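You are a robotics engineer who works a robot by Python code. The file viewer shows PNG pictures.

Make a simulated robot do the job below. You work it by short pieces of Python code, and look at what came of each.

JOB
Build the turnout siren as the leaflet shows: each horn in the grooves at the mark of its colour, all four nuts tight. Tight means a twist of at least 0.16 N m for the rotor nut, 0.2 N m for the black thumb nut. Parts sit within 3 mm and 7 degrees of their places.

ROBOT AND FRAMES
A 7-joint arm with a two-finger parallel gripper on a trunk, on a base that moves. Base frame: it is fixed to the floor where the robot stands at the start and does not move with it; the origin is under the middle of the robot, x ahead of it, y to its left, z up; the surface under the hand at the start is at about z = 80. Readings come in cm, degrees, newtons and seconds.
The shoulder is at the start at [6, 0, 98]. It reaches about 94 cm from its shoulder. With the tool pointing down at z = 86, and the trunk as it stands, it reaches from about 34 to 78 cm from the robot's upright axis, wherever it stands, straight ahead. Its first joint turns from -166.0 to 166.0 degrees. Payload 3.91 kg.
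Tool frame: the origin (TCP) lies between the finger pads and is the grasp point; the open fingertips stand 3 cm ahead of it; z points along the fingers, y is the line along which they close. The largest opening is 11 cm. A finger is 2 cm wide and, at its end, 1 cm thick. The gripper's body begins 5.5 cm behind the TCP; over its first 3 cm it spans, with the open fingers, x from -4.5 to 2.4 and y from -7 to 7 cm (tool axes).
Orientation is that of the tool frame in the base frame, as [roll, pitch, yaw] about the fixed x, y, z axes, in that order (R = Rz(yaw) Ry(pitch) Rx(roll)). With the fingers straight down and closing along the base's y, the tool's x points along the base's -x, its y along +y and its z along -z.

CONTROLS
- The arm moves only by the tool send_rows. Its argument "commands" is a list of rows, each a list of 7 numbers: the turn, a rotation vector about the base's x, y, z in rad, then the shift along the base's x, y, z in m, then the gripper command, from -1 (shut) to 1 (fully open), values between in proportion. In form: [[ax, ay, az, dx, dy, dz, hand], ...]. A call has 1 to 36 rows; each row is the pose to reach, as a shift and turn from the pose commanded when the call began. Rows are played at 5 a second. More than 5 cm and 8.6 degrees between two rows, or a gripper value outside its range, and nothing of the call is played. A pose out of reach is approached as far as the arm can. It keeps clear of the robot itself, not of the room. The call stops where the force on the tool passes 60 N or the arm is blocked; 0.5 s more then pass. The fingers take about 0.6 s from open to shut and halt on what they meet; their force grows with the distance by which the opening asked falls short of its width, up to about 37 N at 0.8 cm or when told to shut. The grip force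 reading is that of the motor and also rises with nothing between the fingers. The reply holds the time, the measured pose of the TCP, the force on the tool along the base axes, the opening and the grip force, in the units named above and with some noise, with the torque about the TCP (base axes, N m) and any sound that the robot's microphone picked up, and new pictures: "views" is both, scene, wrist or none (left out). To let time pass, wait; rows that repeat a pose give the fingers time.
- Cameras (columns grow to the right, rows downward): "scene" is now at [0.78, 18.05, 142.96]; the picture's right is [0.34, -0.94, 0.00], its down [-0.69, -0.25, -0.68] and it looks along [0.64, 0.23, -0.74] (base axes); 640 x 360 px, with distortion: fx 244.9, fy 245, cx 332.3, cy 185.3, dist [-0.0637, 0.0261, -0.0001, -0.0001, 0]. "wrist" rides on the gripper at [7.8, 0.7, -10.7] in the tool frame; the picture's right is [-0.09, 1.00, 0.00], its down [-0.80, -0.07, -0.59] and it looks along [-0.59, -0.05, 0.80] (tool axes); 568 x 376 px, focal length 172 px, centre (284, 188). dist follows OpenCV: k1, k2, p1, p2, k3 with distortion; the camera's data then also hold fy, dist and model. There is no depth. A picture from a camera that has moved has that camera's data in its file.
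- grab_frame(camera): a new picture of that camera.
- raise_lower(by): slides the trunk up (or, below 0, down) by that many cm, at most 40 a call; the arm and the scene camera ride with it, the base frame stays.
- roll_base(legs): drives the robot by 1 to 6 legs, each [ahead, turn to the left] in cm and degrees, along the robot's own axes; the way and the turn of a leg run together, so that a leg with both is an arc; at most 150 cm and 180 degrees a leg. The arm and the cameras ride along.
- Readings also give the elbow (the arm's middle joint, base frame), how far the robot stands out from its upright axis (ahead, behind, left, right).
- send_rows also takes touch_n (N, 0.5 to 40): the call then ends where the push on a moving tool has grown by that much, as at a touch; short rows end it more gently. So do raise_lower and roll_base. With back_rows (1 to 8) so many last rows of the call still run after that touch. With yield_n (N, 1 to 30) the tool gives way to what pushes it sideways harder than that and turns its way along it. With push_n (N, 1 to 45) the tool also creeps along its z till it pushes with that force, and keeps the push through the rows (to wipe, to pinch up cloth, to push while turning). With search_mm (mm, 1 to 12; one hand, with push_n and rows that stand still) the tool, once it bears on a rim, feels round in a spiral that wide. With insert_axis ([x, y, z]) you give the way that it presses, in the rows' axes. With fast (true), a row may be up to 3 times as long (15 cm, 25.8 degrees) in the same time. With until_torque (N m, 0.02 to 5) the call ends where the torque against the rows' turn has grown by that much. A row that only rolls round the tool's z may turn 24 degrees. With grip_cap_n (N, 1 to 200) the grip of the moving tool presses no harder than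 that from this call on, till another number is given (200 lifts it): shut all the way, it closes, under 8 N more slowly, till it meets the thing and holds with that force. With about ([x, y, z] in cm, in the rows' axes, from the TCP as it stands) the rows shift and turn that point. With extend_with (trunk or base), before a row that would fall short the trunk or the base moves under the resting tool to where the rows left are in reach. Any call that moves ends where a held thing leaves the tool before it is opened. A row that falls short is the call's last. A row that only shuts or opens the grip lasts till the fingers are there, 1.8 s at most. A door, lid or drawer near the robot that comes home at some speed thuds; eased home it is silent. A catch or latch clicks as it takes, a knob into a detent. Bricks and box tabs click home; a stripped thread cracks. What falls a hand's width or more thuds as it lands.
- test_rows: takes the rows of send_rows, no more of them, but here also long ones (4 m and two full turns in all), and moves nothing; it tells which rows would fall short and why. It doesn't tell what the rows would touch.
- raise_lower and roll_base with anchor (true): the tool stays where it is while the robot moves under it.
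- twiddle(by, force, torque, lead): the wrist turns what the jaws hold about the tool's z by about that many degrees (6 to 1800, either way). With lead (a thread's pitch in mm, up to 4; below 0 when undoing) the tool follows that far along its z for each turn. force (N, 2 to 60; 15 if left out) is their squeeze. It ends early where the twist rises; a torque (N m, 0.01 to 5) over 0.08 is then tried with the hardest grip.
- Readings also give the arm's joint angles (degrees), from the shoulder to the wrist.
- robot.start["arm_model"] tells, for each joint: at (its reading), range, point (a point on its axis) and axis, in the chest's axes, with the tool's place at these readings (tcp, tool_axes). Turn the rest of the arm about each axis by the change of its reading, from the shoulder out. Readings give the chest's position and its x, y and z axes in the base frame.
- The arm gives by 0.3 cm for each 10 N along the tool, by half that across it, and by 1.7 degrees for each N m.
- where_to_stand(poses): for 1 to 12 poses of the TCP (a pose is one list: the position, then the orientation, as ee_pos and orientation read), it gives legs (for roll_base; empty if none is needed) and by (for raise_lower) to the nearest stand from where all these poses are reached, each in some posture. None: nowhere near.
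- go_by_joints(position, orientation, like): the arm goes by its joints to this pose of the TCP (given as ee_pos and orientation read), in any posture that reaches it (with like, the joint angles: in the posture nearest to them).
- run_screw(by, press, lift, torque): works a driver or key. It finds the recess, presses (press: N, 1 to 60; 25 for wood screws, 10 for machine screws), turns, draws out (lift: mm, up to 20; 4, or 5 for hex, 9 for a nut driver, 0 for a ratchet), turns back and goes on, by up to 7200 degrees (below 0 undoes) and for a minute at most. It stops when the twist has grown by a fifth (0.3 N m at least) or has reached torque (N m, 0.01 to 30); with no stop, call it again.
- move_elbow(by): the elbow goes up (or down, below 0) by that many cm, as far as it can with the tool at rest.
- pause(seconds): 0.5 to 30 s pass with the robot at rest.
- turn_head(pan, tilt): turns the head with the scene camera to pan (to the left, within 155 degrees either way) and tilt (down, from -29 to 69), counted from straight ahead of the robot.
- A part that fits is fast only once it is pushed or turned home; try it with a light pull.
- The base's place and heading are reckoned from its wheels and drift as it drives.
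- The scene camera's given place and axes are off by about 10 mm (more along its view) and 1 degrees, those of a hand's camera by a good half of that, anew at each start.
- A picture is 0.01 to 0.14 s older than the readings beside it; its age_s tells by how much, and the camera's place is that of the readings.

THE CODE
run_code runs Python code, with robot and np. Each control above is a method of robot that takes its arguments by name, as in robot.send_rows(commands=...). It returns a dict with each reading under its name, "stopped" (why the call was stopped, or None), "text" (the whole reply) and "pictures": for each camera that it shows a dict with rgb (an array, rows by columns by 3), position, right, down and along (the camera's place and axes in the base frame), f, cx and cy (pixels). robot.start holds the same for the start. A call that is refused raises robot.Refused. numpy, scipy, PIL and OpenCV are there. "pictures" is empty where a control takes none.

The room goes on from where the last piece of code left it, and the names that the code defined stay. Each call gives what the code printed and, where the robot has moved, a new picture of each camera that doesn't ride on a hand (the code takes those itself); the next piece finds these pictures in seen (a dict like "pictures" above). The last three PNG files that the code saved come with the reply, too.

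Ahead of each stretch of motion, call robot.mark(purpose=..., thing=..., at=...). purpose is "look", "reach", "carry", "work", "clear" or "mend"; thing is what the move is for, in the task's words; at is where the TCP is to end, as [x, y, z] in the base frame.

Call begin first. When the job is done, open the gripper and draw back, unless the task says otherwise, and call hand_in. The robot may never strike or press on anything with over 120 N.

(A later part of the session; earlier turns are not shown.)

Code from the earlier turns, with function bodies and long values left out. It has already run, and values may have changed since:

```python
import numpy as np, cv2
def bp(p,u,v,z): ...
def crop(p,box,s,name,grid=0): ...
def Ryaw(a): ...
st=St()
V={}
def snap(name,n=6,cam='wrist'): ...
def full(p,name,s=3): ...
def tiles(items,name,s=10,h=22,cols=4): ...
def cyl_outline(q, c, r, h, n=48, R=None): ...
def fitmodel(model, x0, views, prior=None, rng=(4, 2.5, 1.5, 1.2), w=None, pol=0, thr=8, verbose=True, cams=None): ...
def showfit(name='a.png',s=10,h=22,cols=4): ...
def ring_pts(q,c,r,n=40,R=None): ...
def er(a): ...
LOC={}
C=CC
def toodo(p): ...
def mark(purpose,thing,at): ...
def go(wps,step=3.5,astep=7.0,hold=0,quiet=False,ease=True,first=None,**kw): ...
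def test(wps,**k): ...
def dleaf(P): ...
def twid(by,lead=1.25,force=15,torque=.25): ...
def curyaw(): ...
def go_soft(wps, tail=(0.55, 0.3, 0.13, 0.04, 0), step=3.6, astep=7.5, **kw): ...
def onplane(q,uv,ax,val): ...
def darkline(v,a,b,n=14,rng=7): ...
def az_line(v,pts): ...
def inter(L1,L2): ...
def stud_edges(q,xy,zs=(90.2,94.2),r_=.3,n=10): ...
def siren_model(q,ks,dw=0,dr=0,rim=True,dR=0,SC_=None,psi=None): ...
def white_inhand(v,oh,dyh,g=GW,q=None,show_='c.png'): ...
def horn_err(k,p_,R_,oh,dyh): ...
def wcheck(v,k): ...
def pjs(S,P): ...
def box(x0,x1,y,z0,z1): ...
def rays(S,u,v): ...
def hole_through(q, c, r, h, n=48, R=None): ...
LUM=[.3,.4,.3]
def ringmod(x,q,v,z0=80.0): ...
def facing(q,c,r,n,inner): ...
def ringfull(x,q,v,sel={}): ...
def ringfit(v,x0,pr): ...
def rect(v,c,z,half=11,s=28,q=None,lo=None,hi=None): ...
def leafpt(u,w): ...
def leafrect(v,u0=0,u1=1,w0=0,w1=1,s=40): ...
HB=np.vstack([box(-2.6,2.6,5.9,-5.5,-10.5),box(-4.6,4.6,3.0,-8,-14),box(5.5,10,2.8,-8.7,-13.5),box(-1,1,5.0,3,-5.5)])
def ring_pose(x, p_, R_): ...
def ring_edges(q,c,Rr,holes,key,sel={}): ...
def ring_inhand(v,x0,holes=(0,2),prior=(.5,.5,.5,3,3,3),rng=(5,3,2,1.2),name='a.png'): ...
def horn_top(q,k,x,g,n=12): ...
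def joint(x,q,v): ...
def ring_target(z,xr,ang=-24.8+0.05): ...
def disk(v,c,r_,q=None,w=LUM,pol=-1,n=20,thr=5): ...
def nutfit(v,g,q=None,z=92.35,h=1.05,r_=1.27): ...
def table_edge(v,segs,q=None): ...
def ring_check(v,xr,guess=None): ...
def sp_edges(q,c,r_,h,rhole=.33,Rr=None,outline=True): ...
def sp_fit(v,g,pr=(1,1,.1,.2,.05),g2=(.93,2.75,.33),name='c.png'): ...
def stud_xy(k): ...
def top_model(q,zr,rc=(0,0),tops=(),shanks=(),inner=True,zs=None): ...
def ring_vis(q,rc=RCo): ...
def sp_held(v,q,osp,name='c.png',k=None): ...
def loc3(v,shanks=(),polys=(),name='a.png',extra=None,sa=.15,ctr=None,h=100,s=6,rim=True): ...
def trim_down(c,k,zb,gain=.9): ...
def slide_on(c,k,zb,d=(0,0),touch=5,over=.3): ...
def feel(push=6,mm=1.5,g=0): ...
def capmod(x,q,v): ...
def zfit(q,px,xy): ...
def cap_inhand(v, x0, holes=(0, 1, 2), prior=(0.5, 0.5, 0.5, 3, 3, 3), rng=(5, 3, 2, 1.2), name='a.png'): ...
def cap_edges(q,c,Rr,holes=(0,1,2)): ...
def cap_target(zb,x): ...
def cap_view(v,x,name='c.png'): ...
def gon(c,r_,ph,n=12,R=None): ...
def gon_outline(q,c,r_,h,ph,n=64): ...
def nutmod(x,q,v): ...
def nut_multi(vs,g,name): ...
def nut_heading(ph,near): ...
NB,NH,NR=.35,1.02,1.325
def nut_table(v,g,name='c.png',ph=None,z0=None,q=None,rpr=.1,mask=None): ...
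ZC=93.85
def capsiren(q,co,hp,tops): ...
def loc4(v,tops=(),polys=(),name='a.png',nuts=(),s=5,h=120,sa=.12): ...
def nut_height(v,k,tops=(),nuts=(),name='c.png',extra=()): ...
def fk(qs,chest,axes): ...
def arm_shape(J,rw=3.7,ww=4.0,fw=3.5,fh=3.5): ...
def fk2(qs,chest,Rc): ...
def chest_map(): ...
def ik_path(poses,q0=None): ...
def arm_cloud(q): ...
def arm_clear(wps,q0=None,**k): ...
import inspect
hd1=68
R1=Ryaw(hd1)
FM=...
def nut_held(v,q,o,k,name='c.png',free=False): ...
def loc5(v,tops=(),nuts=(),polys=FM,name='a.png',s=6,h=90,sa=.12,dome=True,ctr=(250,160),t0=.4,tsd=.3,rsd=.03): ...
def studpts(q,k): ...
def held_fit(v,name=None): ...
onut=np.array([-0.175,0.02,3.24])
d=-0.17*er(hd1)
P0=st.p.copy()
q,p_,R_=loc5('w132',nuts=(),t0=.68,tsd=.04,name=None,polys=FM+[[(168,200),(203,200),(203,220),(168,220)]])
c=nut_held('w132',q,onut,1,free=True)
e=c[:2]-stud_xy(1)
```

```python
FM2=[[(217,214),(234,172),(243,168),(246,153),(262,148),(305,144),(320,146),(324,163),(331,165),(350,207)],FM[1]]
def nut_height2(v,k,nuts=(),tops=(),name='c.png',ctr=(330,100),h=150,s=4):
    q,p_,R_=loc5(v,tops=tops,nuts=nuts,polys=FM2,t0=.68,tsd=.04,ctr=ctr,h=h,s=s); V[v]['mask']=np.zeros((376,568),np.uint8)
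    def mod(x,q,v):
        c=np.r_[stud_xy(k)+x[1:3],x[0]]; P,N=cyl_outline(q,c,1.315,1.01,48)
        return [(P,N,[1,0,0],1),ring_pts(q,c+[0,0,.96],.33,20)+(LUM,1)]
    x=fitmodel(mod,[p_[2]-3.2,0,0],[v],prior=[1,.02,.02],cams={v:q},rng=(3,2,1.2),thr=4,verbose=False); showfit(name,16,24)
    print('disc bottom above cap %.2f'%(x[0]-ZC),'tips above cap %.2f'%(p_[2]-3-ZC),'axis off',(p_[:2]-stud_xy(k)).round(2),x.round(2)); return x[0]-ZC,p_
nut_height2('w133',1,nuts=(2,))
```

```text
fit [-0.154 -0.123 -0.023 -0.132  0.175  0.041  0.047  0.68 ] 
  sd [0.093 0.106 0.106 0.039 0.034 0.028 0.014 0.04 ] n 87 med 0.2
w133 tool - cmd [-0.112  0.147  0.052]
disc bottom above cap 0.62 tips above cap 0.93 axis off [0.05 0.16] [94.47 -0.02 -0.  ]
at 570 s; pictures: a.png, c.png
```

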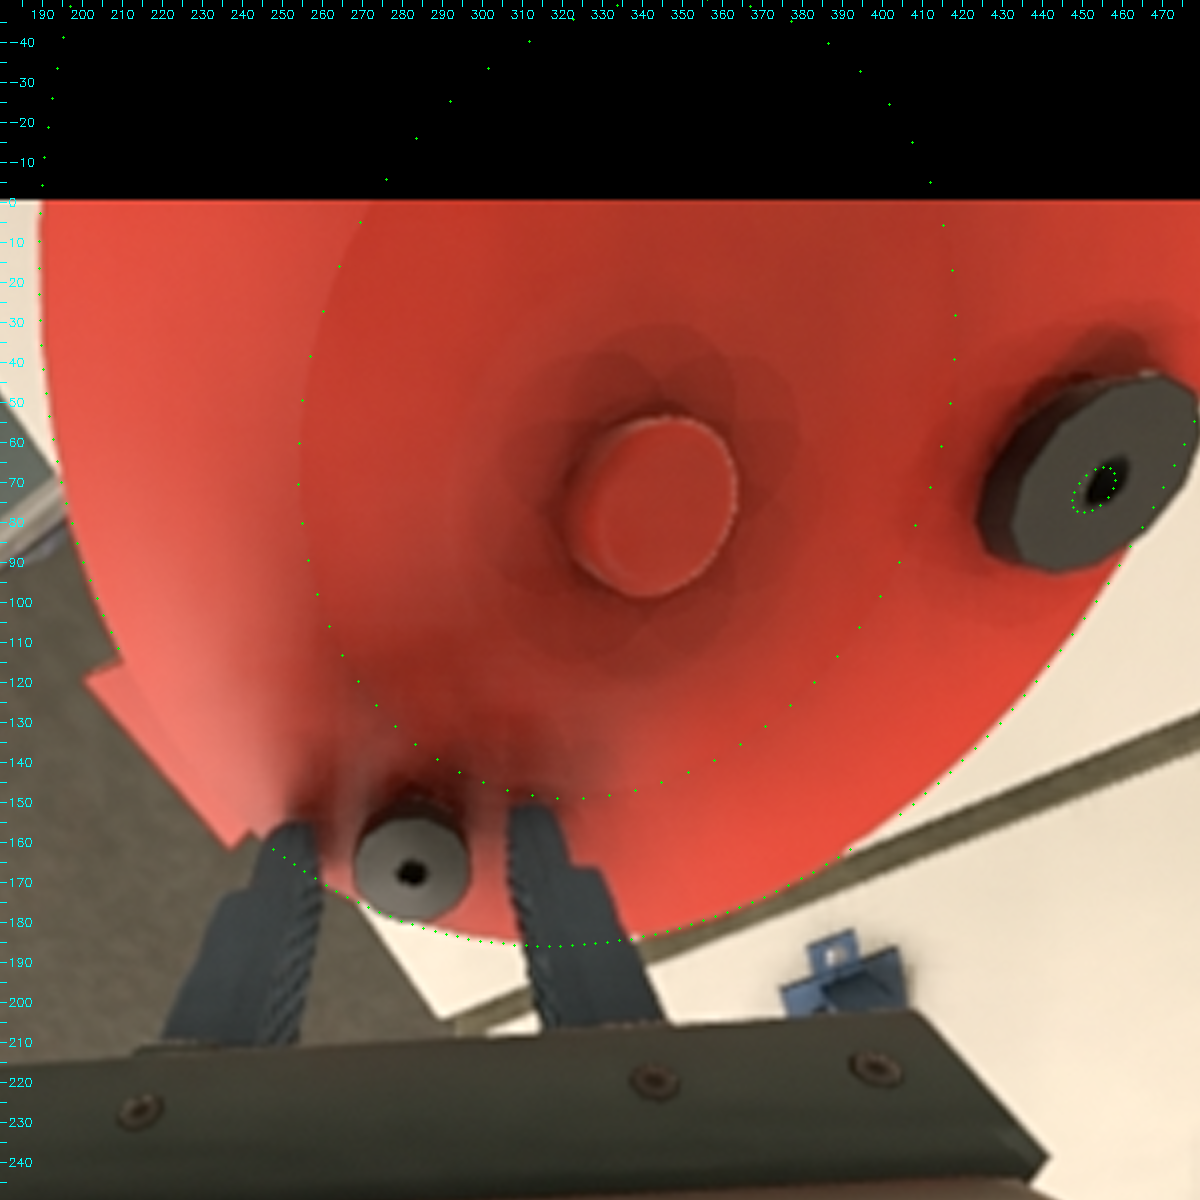

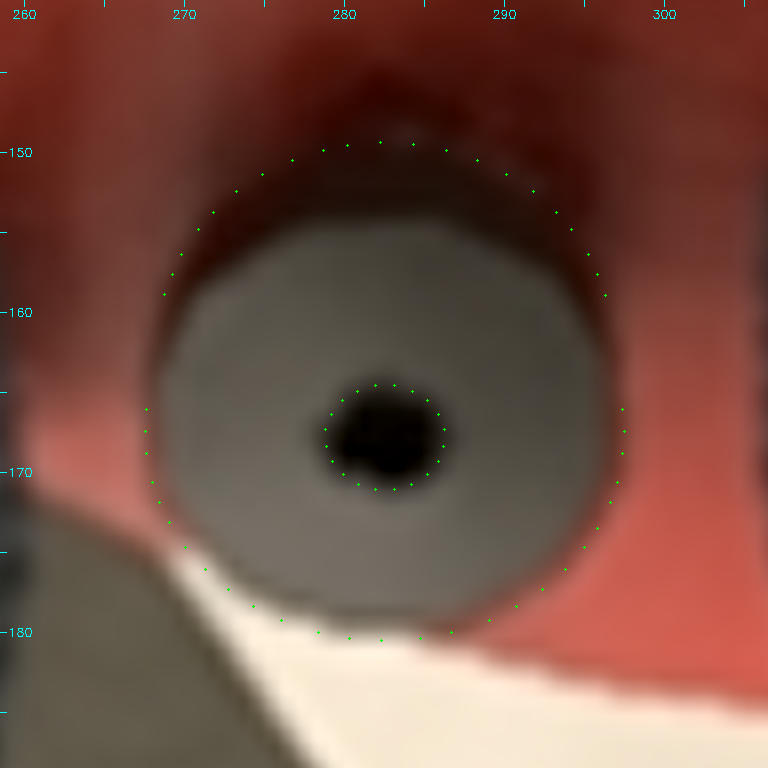

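```python
mark('work','black thumb nut',st.p+[0,0,-.3])
r=go([(st.p+[-0.05,-0.13,0],Ryaw(curyaw()))],ease=False)
r=twid(1800,lead=1.0,force=15,torque=.3); print(r['text'])
snap('w134'); full(V['w134'],'b.png',2); print(curyaw(),st.p)
```

```text
t 570.2 stop: None | pos [31.88, 1.66, 97.56] ori [-179.9, 0.0, 68.2] F [0.0, -0.5, 0.0] T [-0.01, 0.02, 0.05] open 4.12 ff 0.0 q [46.8, 35.4, -27.4, 117.2, 28.5, 33.9, 20.5]
    ["joints allow a turn about the tool's z of: [180.0, -270.0]"]
    cmd [31.67  0.87 97.73] err [ 0.05 -0.16 -0.17] [ 0.04  0.09 -0.  ] chest [8.06, 42.41, 116.37]
t 648.0 stop: None | pos [31.71, 1.76, 97.44] ori [-179.8, 0.0, 22.2] F [0.0, 0.0, 0.3] T [0.0, 0.01, -0.03] open 4.12 ff 0.1 q [39.8, 38.5, -36.6, 117.2, 38.3, 36.8, 58.1]
    ['mean force: [0.1, 0.0, 0.11]', 'fingers rolled: 1145.0', 'strokes: 9']
   elbow [33.4, 25.09, 144.34]
time: 648.0
ee_pos: [31.71, 1.76, 97.44]
orientation: [-179.8, 0.0, 22.2]
wrist_force: [0.0, 0.0, 0.3]
mean force: [0.1, 0.0, 0.11]
wrist_torque: [0.0, 0.01, -0.03]
opening: 4.12
finger_force: 0.1
joint angles: [39.8, 38.5, -36.6, 117.2, 38.3, 36.8, 58.1]
elbow: [33.4, 25.09, 144.34]
trunk travel left (down, up): [-60.9, 0.1]
robot x, y, heading: [8.28, 42.52, 2.7]
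stands out: [32.0, 25.7, 25.8, 47.7]
chest position: [8.06, 42.42, 116.37]
chest axes: [[0.999, 0.0451, 0.0], [-0.0451, 0.999, 0.0001], [0.0, -0.0001, 1.0]]
head pan, tilt: [-5.1, 58.0]
fingers rolled: 1145.0
strokes: 9
-158.20000000000002 [31.55154553  0.81375795 97.44      ]
at 648 s; pictures: scene, b.png
```

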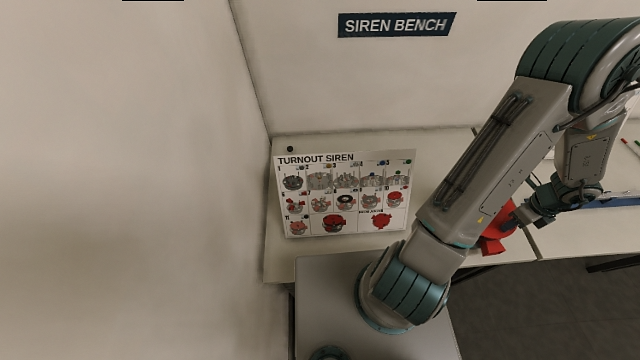

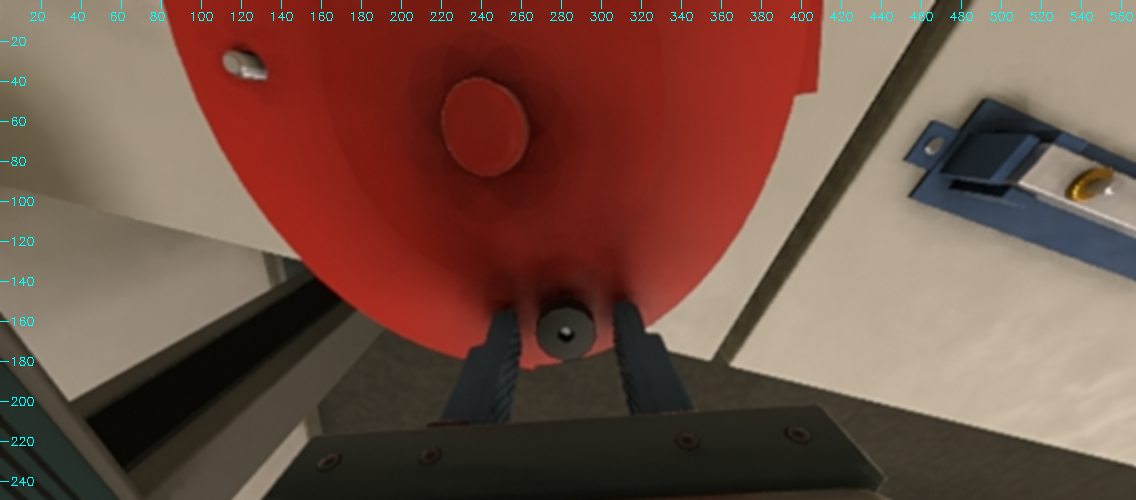

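```python
nut_height2('w134',1,tops=(0,),ctr=(260,100))
r=twid(720,lead=1.0,force=15,torque=.3); print(r['text'])
snap('w135'); print(curyaw(),st.p)
```

```text
fit [-0.07  -0.115  0.01  -0.013  0.194  0.048  0.035  0.68 ] 
  sd [0.083 0.103 0.1   0.035 0.03  0.015 0.01  0.04 ] n 112 med 0.16
w134 tool - cmd [0.009 0.179 0.036]
disc bottom above cap 0.37 tips above cap 0.63 axis off [-0.    0.01] [94.22 -0.05 -0.02]
t 692.4 stop: the twist at the wrist rose to the torque asked for | pos [31.88, 1.88, 97.42] ori [-179.6, 0.0, 66.6] F [-0.2, 0.3, 0.8] T [-0.01, 0.02, 0.02] open 3.83 ff 0.1 q [47.9, 35.4, -25.9, 117.1, 26.9, 33.5, 23.4]
    ['mean force: [-0.02, 0.01, -0.03]', 'fingers rolled: 374.0', 'strokes: 6', 'stopped: the twist at the wrist rose to the torque asked for']
   elbow [30.25, 23.96, 145.24]
time: 692.4
ee_pos: [31.88, 1.88, 97.42]
orientation: [-179.6, 0.0, 66.6]
wrist_force: [-0.2, 0.3, 0.8]
mean force: [-0.02, 0.01, -0.03]
wrist_torque: [-0.01, 0.02, 0.02]
opening: 3.83
finger_force: 0.1
joint angles: [47.9, 35.4, -25.9, 117.1, 26.9, 33.5, 23.4]
elbow: [30.25, 23.96, 145.24]
trunk travel left (down, up): [-60.9, 0.1]
robot x, y, heading: [8.28, 42.52, 2.7]
stands out: [28.7, 25.7, 25.8, 46.4]
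chest position: [8.06, 42.42, 116.37]
chest axes: [[0.999, 0.0452, 0.0], [-0.0452, 0.999, 0.0001], [0.0, -0.0001, 1.0]]
head pan, tilt: [-5.1, 58.0]
fingers rolled: 374.0
strokes: 6
stopped: the twist at the wrist rose to the torque asked for
-113.80000000000001 [31.72237914  0.93256822 97.42      ]
at 692 s; pictures: scene, a.png, c.png
```

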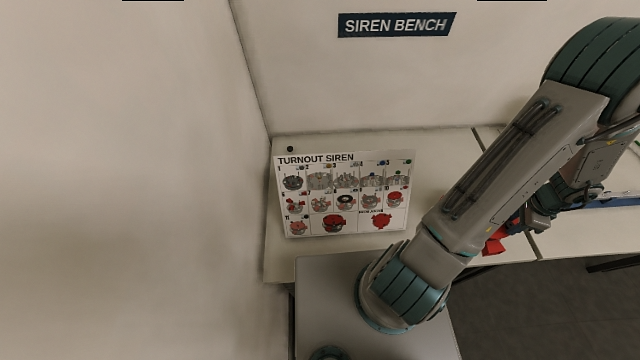

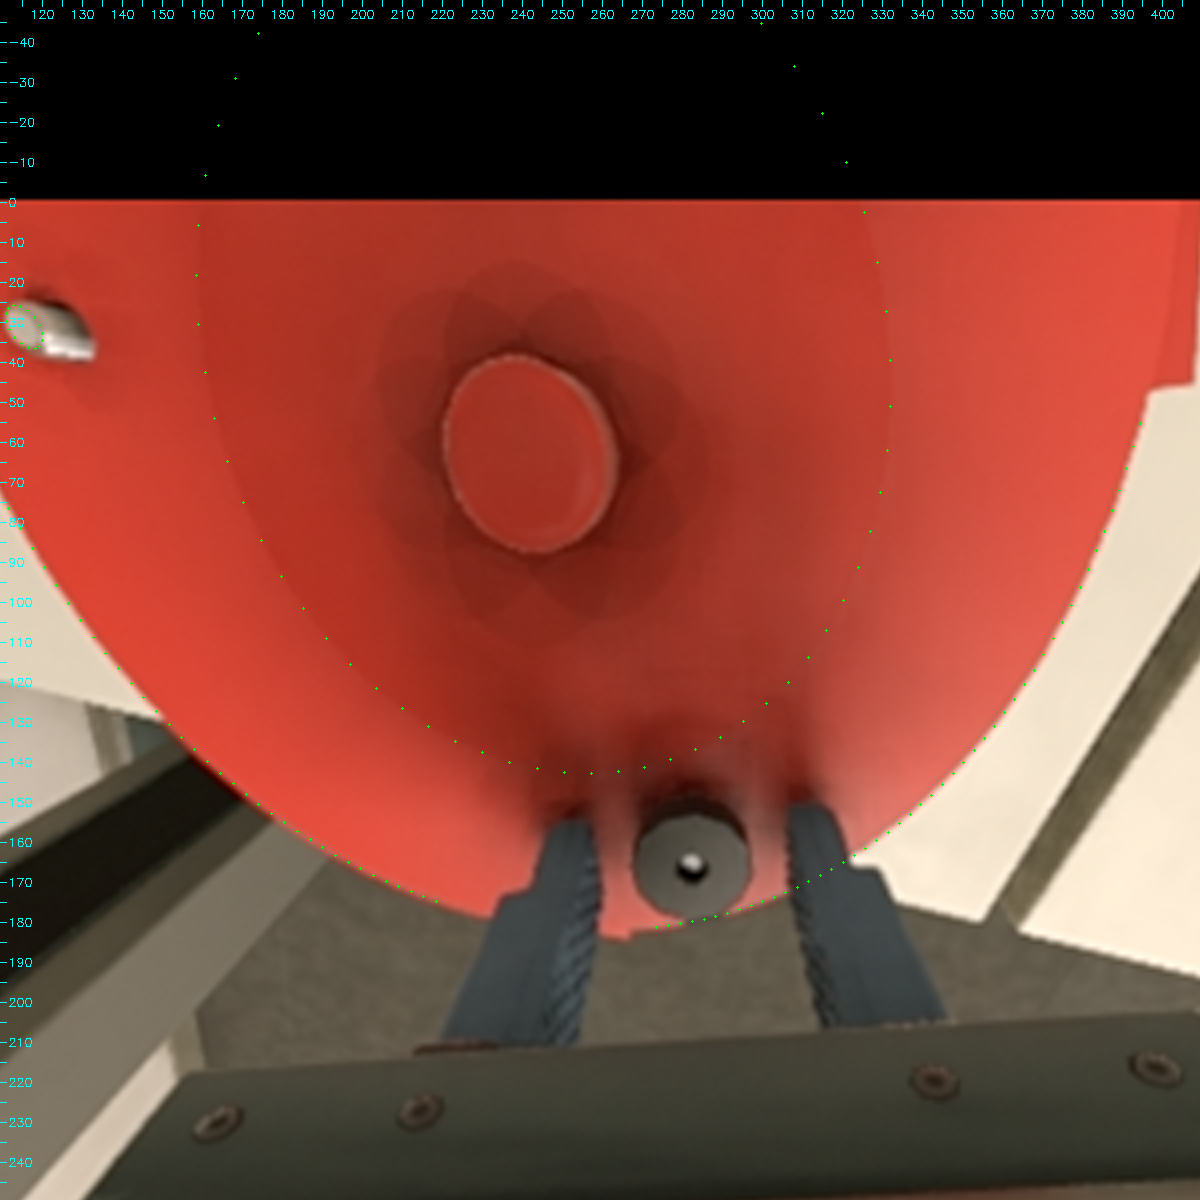

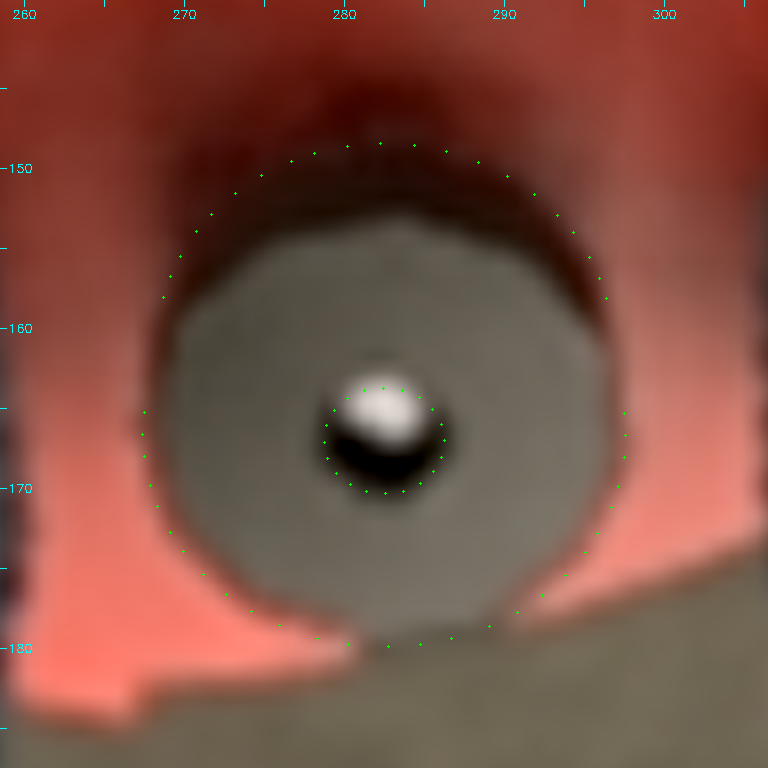

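```python
nut_height2('w135',1,nuts=(),ctr=(330,100))
q=LOC['w135']
def nutfit(v,q,k,name=None,z0=NB):
    V[v]['mask']=np.zeros((376,568),np.uint8)
    def mod(x,q,v):
        c=np.r_[stud_xy(k)+x[1:3],ZC+x[0]]; P,N=cyl_outline(q,c,1.315,1.01,48)
        return [(P,N,None,0),ring_pts(q,c+[0,0,.96],.33,20)+(LUM,1)]
    x=fitmodel2(mod,[z0,0,0],[v],prior=[1,.04,.04],cams={v:q},rng=(4,3,2,1.2),thr=4,verbose=False); print(v,k,x.round(3)); return x,fitmodel2.last[v]
it=[]
for v,k in(('w135',1),('w135',2),('w133',2),('w128',2)):
    x,P=nutfit(v,LOC[v],k); it.append((V[v],P.mean(0),P))
tiles(it,'a.png',8,36,cols=2)
tiles([(V[v],(283,163),[]) for v in('w122','w123','w133','w134','w135','w124')],'b.png',10,22,cols=3)
```

```text
fit [-0.108 -0.068  0.    -0.162  0.22   0.102  0.042  0.68 ] 
  sd [0.103 0.106 0.12  0.039 0.035 0.03  0.016 0.04 ] n 81 med 0.21
w135 tool - cmd [-0.149  0.2    0.11 ]
disc bottom above cap 0.30 tips above cap 0.68 axis off [0.01 0.15] [94.15 -0.07  0.01]
w135 1 [ 0.339 -0.053  0.025]
w135 2 [0.431 0.07  0.024]
w133 2 [0.372 0.128 0.07 ]
w128 2 [0.352 0.06  0.057]
at 692 s; pictures: c.png, a.png, b.png
```

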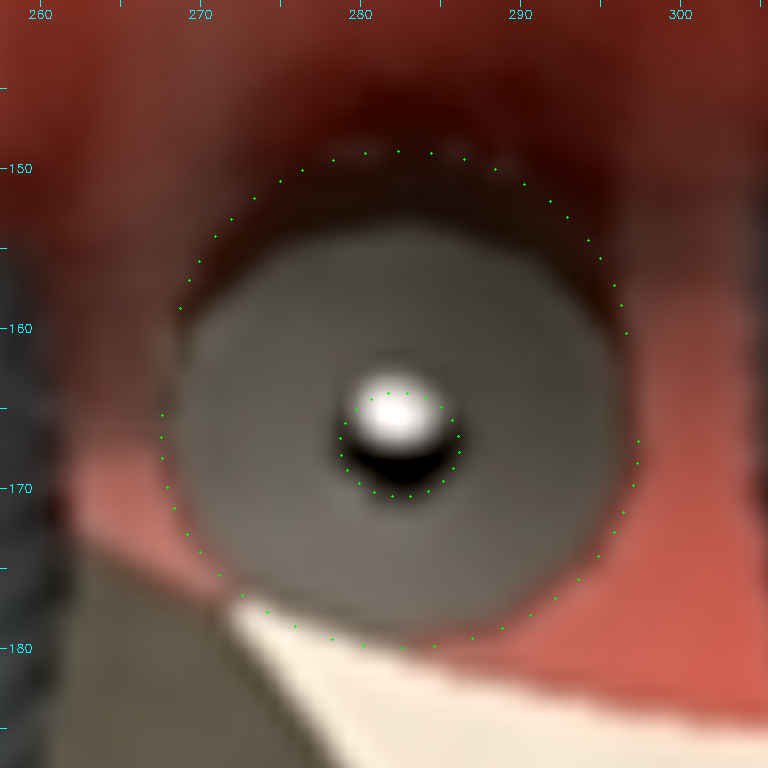

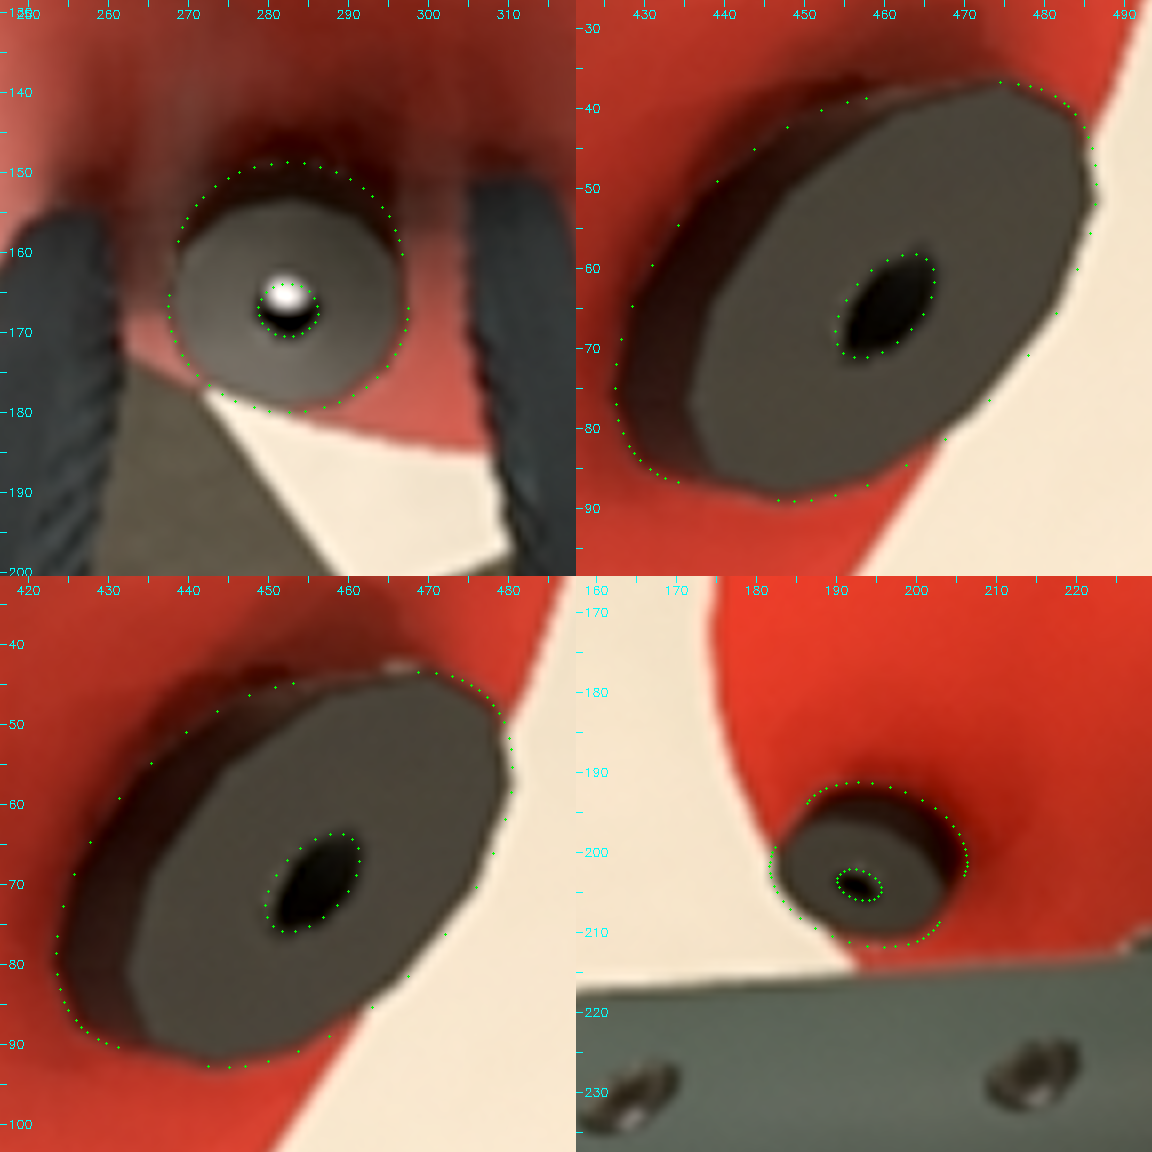

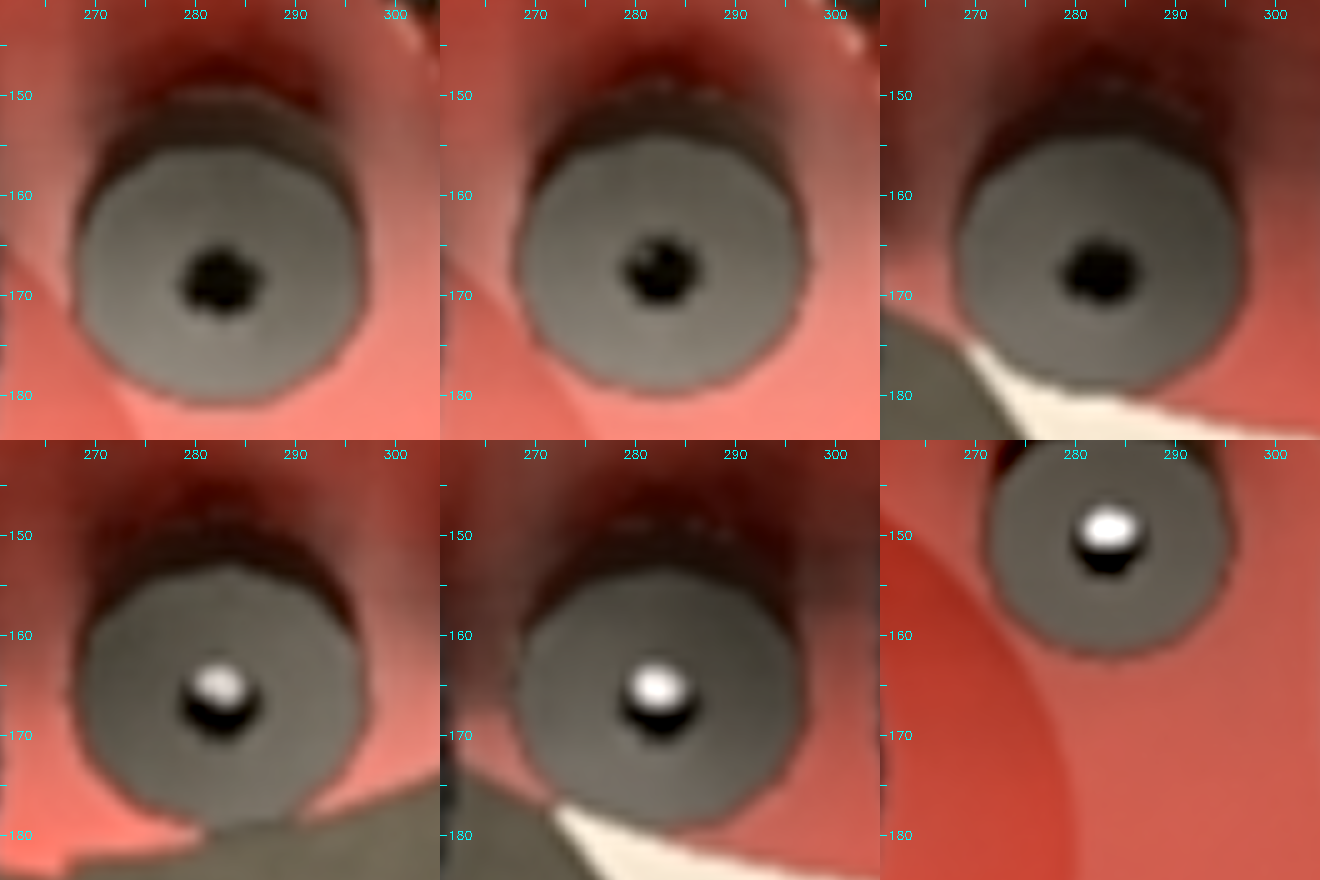

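```python
for v in('w122','w123','w124'):
    nut_height2(v,2,tops=(),nuts=(),ctr=(250,160)); nutfit(v,LOC[v],2)
s=snap('s135',cam='scene'); crop(V['s135'],(250,110,430,250),6,'b.png',10)
```

```text
fit [-0.104 -0.09  -0.007  0.001  0.212 -0.091  0.025  0.643] 
  sd [0.113 0.094 0.12  0.03  0.041 0.064 0.018 0.038] n 88 med 0.14
w122 tool - cmd [ 0.018  0.193 -0.094]
disc bottom above cap 0.51 tips above cap 0.66 axis off [0.1  0.15] [94.36 -0.04  0.05]
w122 2 [ 0.551 -0.02   0.058]
fit [-0.047 -0.142 -0.01  -0.084  0.274 -0.086  0.021  0.656] 
  sd [0.113 0.099 0.12  0.033 0.042 0.064 0.018 0.037] n 80 med 0.14
w123 tool - cmd [-0.057  0.266 -0.1  ]
disc bottom above cap 0.28 tips above cap 0.64 axis off [0.1  0.14] [94.13 -0.02  0.07]
w123 2 [ 0.288 -0.017  0.066]
fit [-0.052 -0.26  -0.012 -0.137  0.333  0.073  0.031  0.668] 
  sd [0.114 0.106 0.12  0.034 0.047 0.072 0.019 0.038] n 105 med 0.18
w124 tool - cmd [-0.088  0.324  0.046]
disc bottom above cap 4.05 tips above cap 4.05 axis off [0.07 0.2 ] [97.9  0.  -0. ]
w124 2 [0.364 0.03  0.065]
at 692 s; pictures: a.png, c.png, b.png
```

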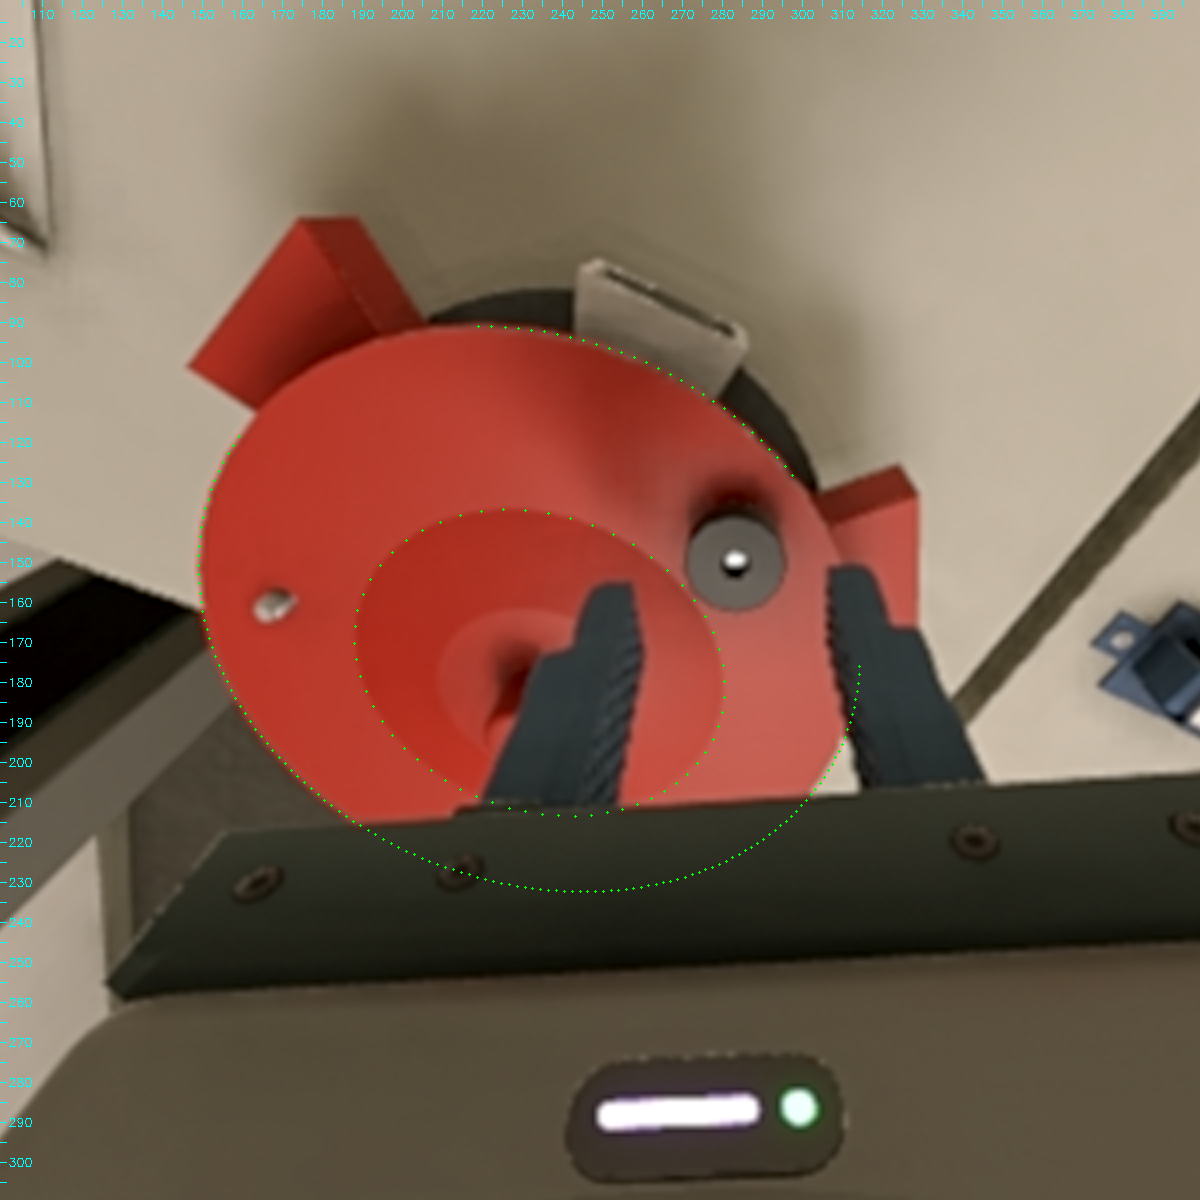

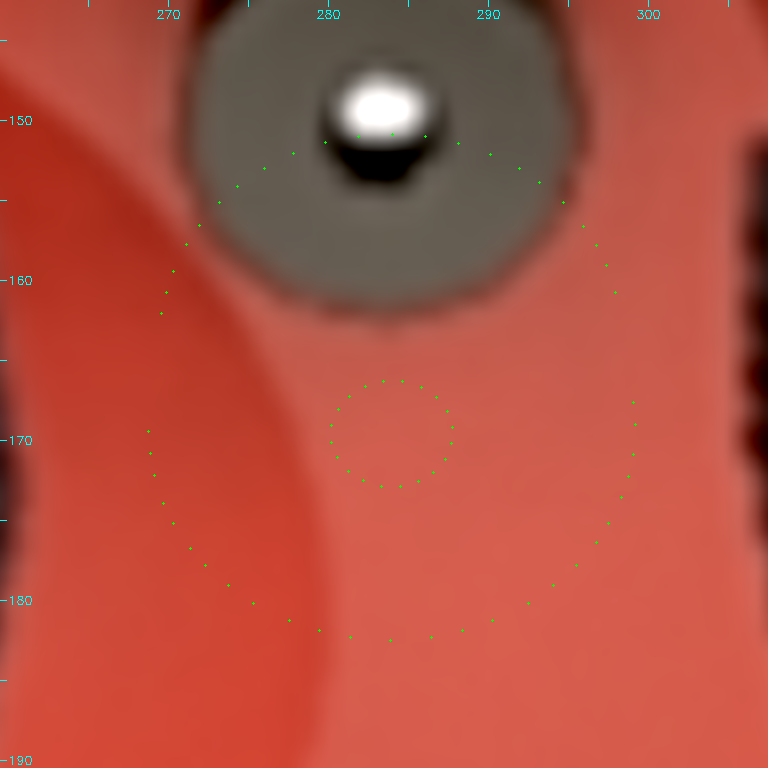

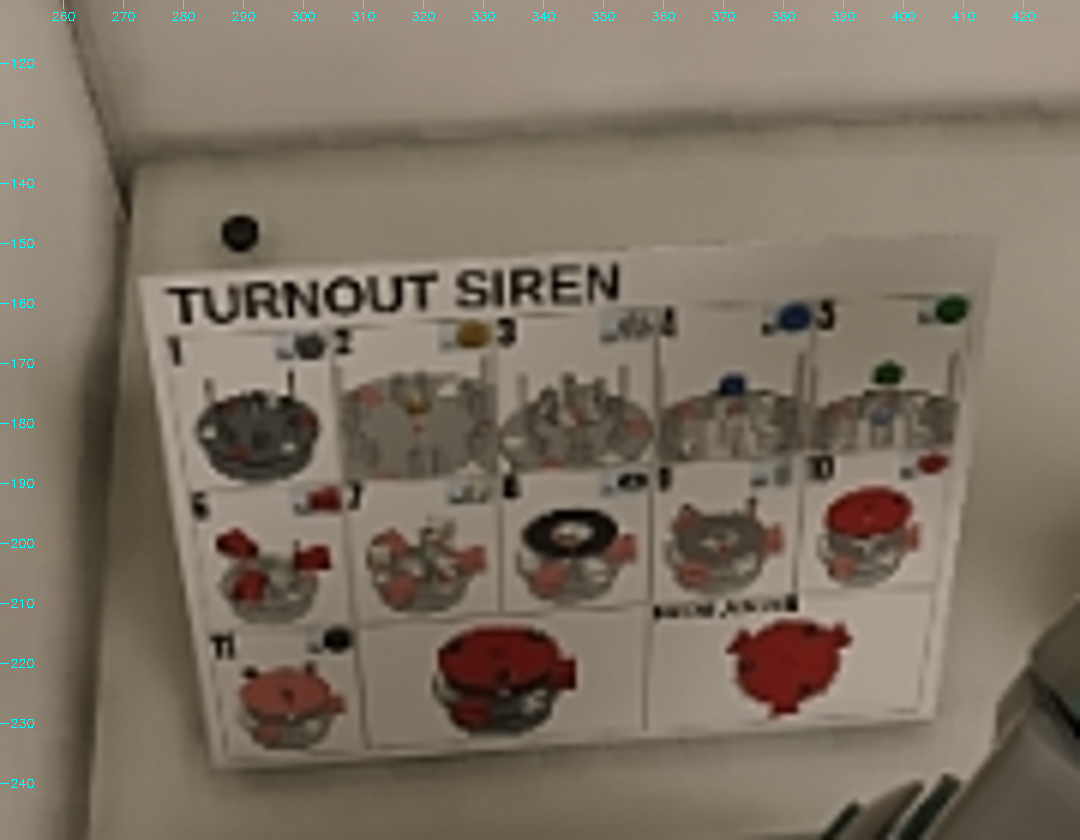

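```python
print(HB.min(0),HB.max(0))
qs=C('s135')
for nm,u,v,z in(('nut',289.5,148.3,81),('table corner',272.6,137,80),('table left edge',269,170,80),('table left edge',264.3,245,80),('back edge',330,134.5,80),('back edge',420,131,80),('leaflet TL',272.8,155.7,106.3),('leaflet TR',415,149.3,106.3),('leaflet BL',284.8,237.3,80.3),('leaflet BR',405,229.3,80.3)):
    print(nm,np.round(bp(qs,u,v,z),1))
crop(V['s135'],(230,90,330,260),7,'b.png',10)
```

```text
[ -4.6  -5.9 -14. ] [10.   5.9  3. ]
nut [23.7 -2.7 81. ]
table corner [22.3 -0.7 80. ]
table left edge [18.9 -4.5 80. ]
table left edge [  8.4 -16.9  80. ]
back edge [28.9 -3.9 80. ]
back edge [39.  -8.8 80. ]
leaflet TL [ 34.3   6.7 106.3]
leaflet TR [ 35.6   6.1 106.3]
leaflet BL [ 13.1 -16.7  80.3]
leaflet BR [ 31.8 -24.5  80.3]
at 692 s; pictures: b.png
```

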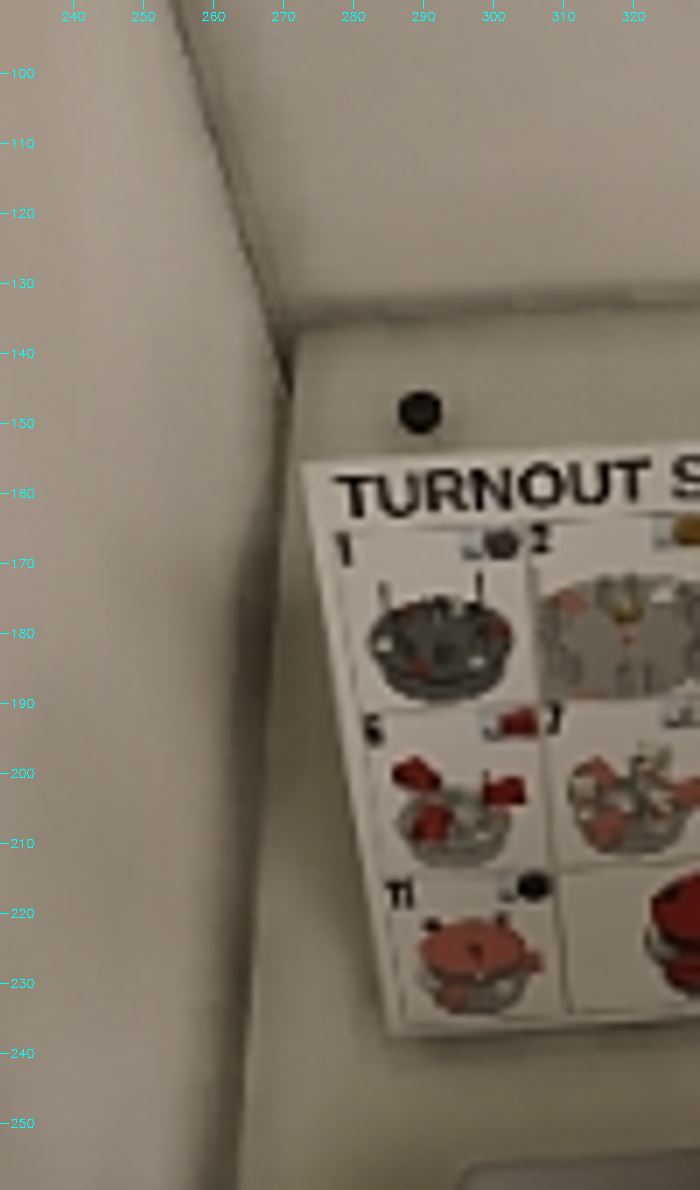

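```python
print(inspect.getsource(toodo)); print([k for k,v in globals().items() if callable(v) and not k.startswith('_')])
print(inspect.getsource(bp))
qs=V['s135']
for nm,u,v,z in(('nut',289.5,148.3,81),('table corner',272.6,137,80),('table left edge',269,170,80),('table left edge',263.5,245,80),('back edge',330,134.5,80),('back edge',420,131,80),('leaflet TL',272.8,155.7,106.3),('leaflet TR',415,149.3,106.3),('leaflet BL',284.8,237.3,80.3),('leaflet BR',405,229.3,80.3)):
    P=bp(qs,u,v,z); print(nm,np.round(P,1),(2*P-toodo(P)).round(1))
# wall corner line
for u,v in((255,90),(262,115),(270.5,143)):
    print([np.round(bp(qs,u,v,z),1).tolist() for z in(70,80,90,100,110)])
```

```text
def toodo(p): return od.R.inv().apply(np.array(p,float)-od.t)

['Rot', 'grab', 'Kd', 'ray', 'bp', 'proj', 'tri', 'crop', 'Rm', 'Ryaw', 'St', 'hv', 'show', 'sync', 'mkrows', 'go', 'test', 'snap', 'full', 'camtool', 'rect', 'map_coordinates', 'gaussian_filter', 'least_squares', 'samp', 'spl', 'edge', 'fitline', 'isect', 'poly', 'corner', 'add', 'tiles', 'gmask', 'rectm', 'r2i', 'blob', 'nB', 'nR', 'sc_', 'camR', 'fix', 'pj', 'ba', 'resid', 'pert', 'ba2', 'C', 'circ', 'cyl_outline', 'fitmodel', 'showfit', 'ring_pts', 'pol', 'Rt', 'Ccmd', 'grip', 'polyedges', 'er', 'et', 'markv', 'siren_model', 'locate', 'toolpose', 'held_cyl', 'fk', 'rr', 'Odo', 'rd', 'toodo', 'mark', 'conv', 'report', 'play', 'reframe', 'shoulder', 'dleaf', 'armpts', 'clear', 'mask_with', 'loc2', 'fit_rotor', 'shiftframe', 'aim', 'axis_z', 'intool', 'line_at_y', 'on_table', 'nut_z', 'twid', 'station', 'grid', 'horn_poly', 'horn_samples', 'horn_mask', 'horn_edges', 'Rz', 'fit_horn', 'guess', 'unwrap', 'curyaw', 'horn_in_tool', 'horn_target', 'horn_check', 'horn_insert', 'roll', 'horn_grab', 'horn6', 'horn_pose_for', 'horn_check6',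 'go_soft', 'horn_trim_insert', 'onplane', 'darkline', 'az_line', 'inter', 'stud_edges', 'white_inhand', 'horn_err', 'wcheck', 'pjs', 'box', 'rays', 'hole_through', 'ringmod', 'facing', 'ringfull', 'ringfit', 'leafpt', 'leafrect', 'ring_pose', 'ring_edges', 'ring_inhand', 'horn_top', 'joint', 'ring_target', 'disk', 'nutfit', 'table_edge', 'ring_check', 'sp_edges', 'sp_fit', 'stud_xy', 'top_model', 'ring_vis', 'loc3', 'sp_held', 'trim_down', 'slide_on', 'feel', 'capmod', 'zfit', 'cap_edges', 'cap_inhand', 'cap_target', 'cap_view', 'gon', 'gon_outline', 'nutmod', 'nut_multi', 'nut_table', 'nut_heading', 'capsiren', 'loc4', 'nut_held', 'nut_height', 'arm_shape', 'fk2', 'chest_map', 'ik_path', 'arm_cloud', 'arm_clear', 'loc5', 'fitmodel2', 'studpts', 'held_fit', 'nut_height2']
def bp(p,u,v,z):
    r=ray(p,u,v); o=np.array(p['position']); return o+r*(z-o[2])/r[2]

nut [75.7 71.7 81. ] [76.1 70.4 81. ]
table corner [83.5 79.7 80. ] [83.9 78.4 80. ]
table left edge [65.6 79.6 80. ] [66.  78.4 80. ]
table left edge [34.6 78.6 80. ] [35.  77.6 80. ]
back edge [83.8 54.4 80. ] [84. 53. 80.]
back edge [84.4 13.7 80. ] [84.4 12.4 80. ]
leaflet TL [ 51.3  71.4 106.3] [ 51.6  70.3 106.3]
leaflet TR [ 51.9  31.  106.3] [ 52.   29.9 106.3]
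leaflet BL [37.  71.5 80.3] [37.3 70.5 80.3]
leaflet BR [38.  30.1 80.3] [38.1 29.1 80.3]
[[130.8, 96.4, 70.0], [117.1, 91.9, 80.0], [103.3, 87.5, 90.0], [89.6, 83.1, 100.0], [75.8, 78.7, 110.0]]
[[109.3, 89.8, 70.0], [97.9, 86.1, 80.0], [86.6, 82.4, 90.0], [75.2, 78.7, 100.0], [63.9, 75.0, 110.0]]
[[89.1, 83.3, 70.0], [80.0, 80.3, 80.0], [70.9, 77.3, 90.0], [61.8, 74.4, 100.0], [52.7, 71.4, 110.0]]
at 692 s; pictures: none, as the robot has not moved
```

```python
h0=curyaw(); P0=st.p.copy()
N3=np.array([76.0,70.2])
wps=[(P0+[0,0,3.4],Ryaw(h0),4.0),([36,10,108],Ryaw(-98)),([45,26,113.5],Ryaw(-70)),([58,47,113.5],Ryaw(-36)),([69,61,104],Ryaw(-12)),([74.5,68.3,93],Ryaw(-3),4.2),(np.r_[N3+[-.2,-.2],87.5],Ryaw(0),4.2)]
Q=arm_clear(wps,step=4.0,astep=8); test(wps,step=4.0,astep=8)
for q in Q[::3]+[Q[-1]]:
    P,J=arm_cloud(q); print(q.round(),J[3][0].round(),{k:round(float(dleaf(P[k]).min()),1) for k in P})
```

```text
26 rows {'wrist': (18.3, [73.0, 66.0, 96.0]), 'fore': (10.7, [76.0, 70.0, 88.0]), 'neck': (14.4, [66.0, 57.0, 107.0]), 'hand': (4.2, [49.0, 32.0, 114.0])} 
 end q [-20.  71.   6.  55.  -7.  54.  28.] elbow [ 48.5  56.1 125.3]
26 every row is in reach
[ 46.  33. -28. 117.  25.  36.  25.] [ 30.  24. 146.] {'wrist': 32.2, 'fore': 31.8, 'neck': 30.1, 'hand': 23.5}
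[ 32.  18. -31. 124.  14.  41.  30.] [ 26.  33. 152.] {'wrist': 28.5, 'fore': 29.6, 'neck': 24.7, 'hand': 18.7}
[ 18.   7. -26. 129.   4.  45.  37.] [ 21.  38. 154.] {'wrist': 24.6, 'fore': 27.4, 'neck': 18.9, 'hand': 10.4}
[  7.   4. -17. 127.   1.  49.  42.] [ 20.  40. 154.] {'wrist': 24.6, 'fore': 27.6, 'neck': 17.8, 'hand': 4.3}
[ -2.   9.  -9. 121.   2.  51.  43.] [ 24.  42. 153.] {'wrist': 24.2, 'fore': 26.4, 'neck': 17.7, 'hand': 4.2}
[ -8.  19.  -2. 109.   1.  52.  41.] [ 30.  45. 151.] {'wrist': 23.8, 'fore': 25.1, 'neck': 16.8, 'hand': 4.5}
[-13.  34.   2.  95.  -2.  52.  36.] [ 38.  48. 146.] {'wrist': 20.8, 'fore': 21.3, 'neck': 14.4, 'hand': 9.5}
[-16.  50.   4.  78.  -4.  52.  32.] [ 44.  52. 138.] {'wrist': 18.7, 'fore': 17.9, 'neck': 15.4, 'hand': 8.8}
[-19.  68.   6.  58.  -6.  54.  28.] [ 48.  56. 127.] {'wrist': 18.5, 'fore': 11.9, 'neck': 19.0, 'hand': 13.4}
[-20.  71.   6.  55.  -7.  54.  28.] [ 48.  56. 125.] {'wrist': 18.7, 'fore': 10.7, 'neck': 19.4, 'hand': 14.3}
at 692 s; pictures: scene
```

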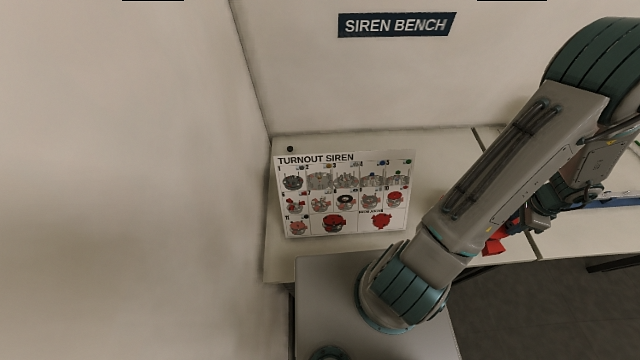

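```python
mark('clear','black thumb nut',P0+[0,0,3.4])
r=go([(P0+[0,0,2.6],Ryaw(h0),4.0)],step=1.6,ease=False,quiet=True)
mark('reach','black thumb nut',np.r_[N3,83.4])
r=go([([33,3.5,103],Ryaw(h0+4),4.0)]+wps[1:5],step=4.0,astep=8)
print('elbow',r['elbow'])
Q=arm_clear(wps[5:]+[(np.r_[N3,83.4],Ryaw(0))])
snap('w136'); full(V['w136'],'b.png',2)
```

```text
t 698.4 stop: None | pos [68.72, 62.1, 103.94] ori [-179.7, -0.1, 168.2] F [0.1, -0.3, -0.6] T [0.03, -0.01, 0.03] open 4.0 ff 0.1 q [-14.5, 41.3, 4.1, 85.6, -3.6, 53.5, 34.0]
    ["joints allow a turn about the tool's z of: [180.0, -240.0]"]
    cmd [ 69.  61. 104.] err [-0.02 -0.11 -0.06] [-0.27  0.16 -0.2 ] chest [8.06, 42.43, 116.37]
elbow [40.66, 50.83, 142.47]
8 rows {'wrist': (18.3, [74.0, 67.0, 95.0]), 'fore': (7.9, [76.0, 70.0, 83.0]), 'neck': (14.9, [70.0, 62.0, 103.0]), 'hand': (8.5, [70.0, 62.0, 103.0])} 
 end q [-20.  76.   6.  51.  -7.  53.  28.] elbow [ 49.   56.5 121.9]
at 698 s; pictures: scene, b.png
```

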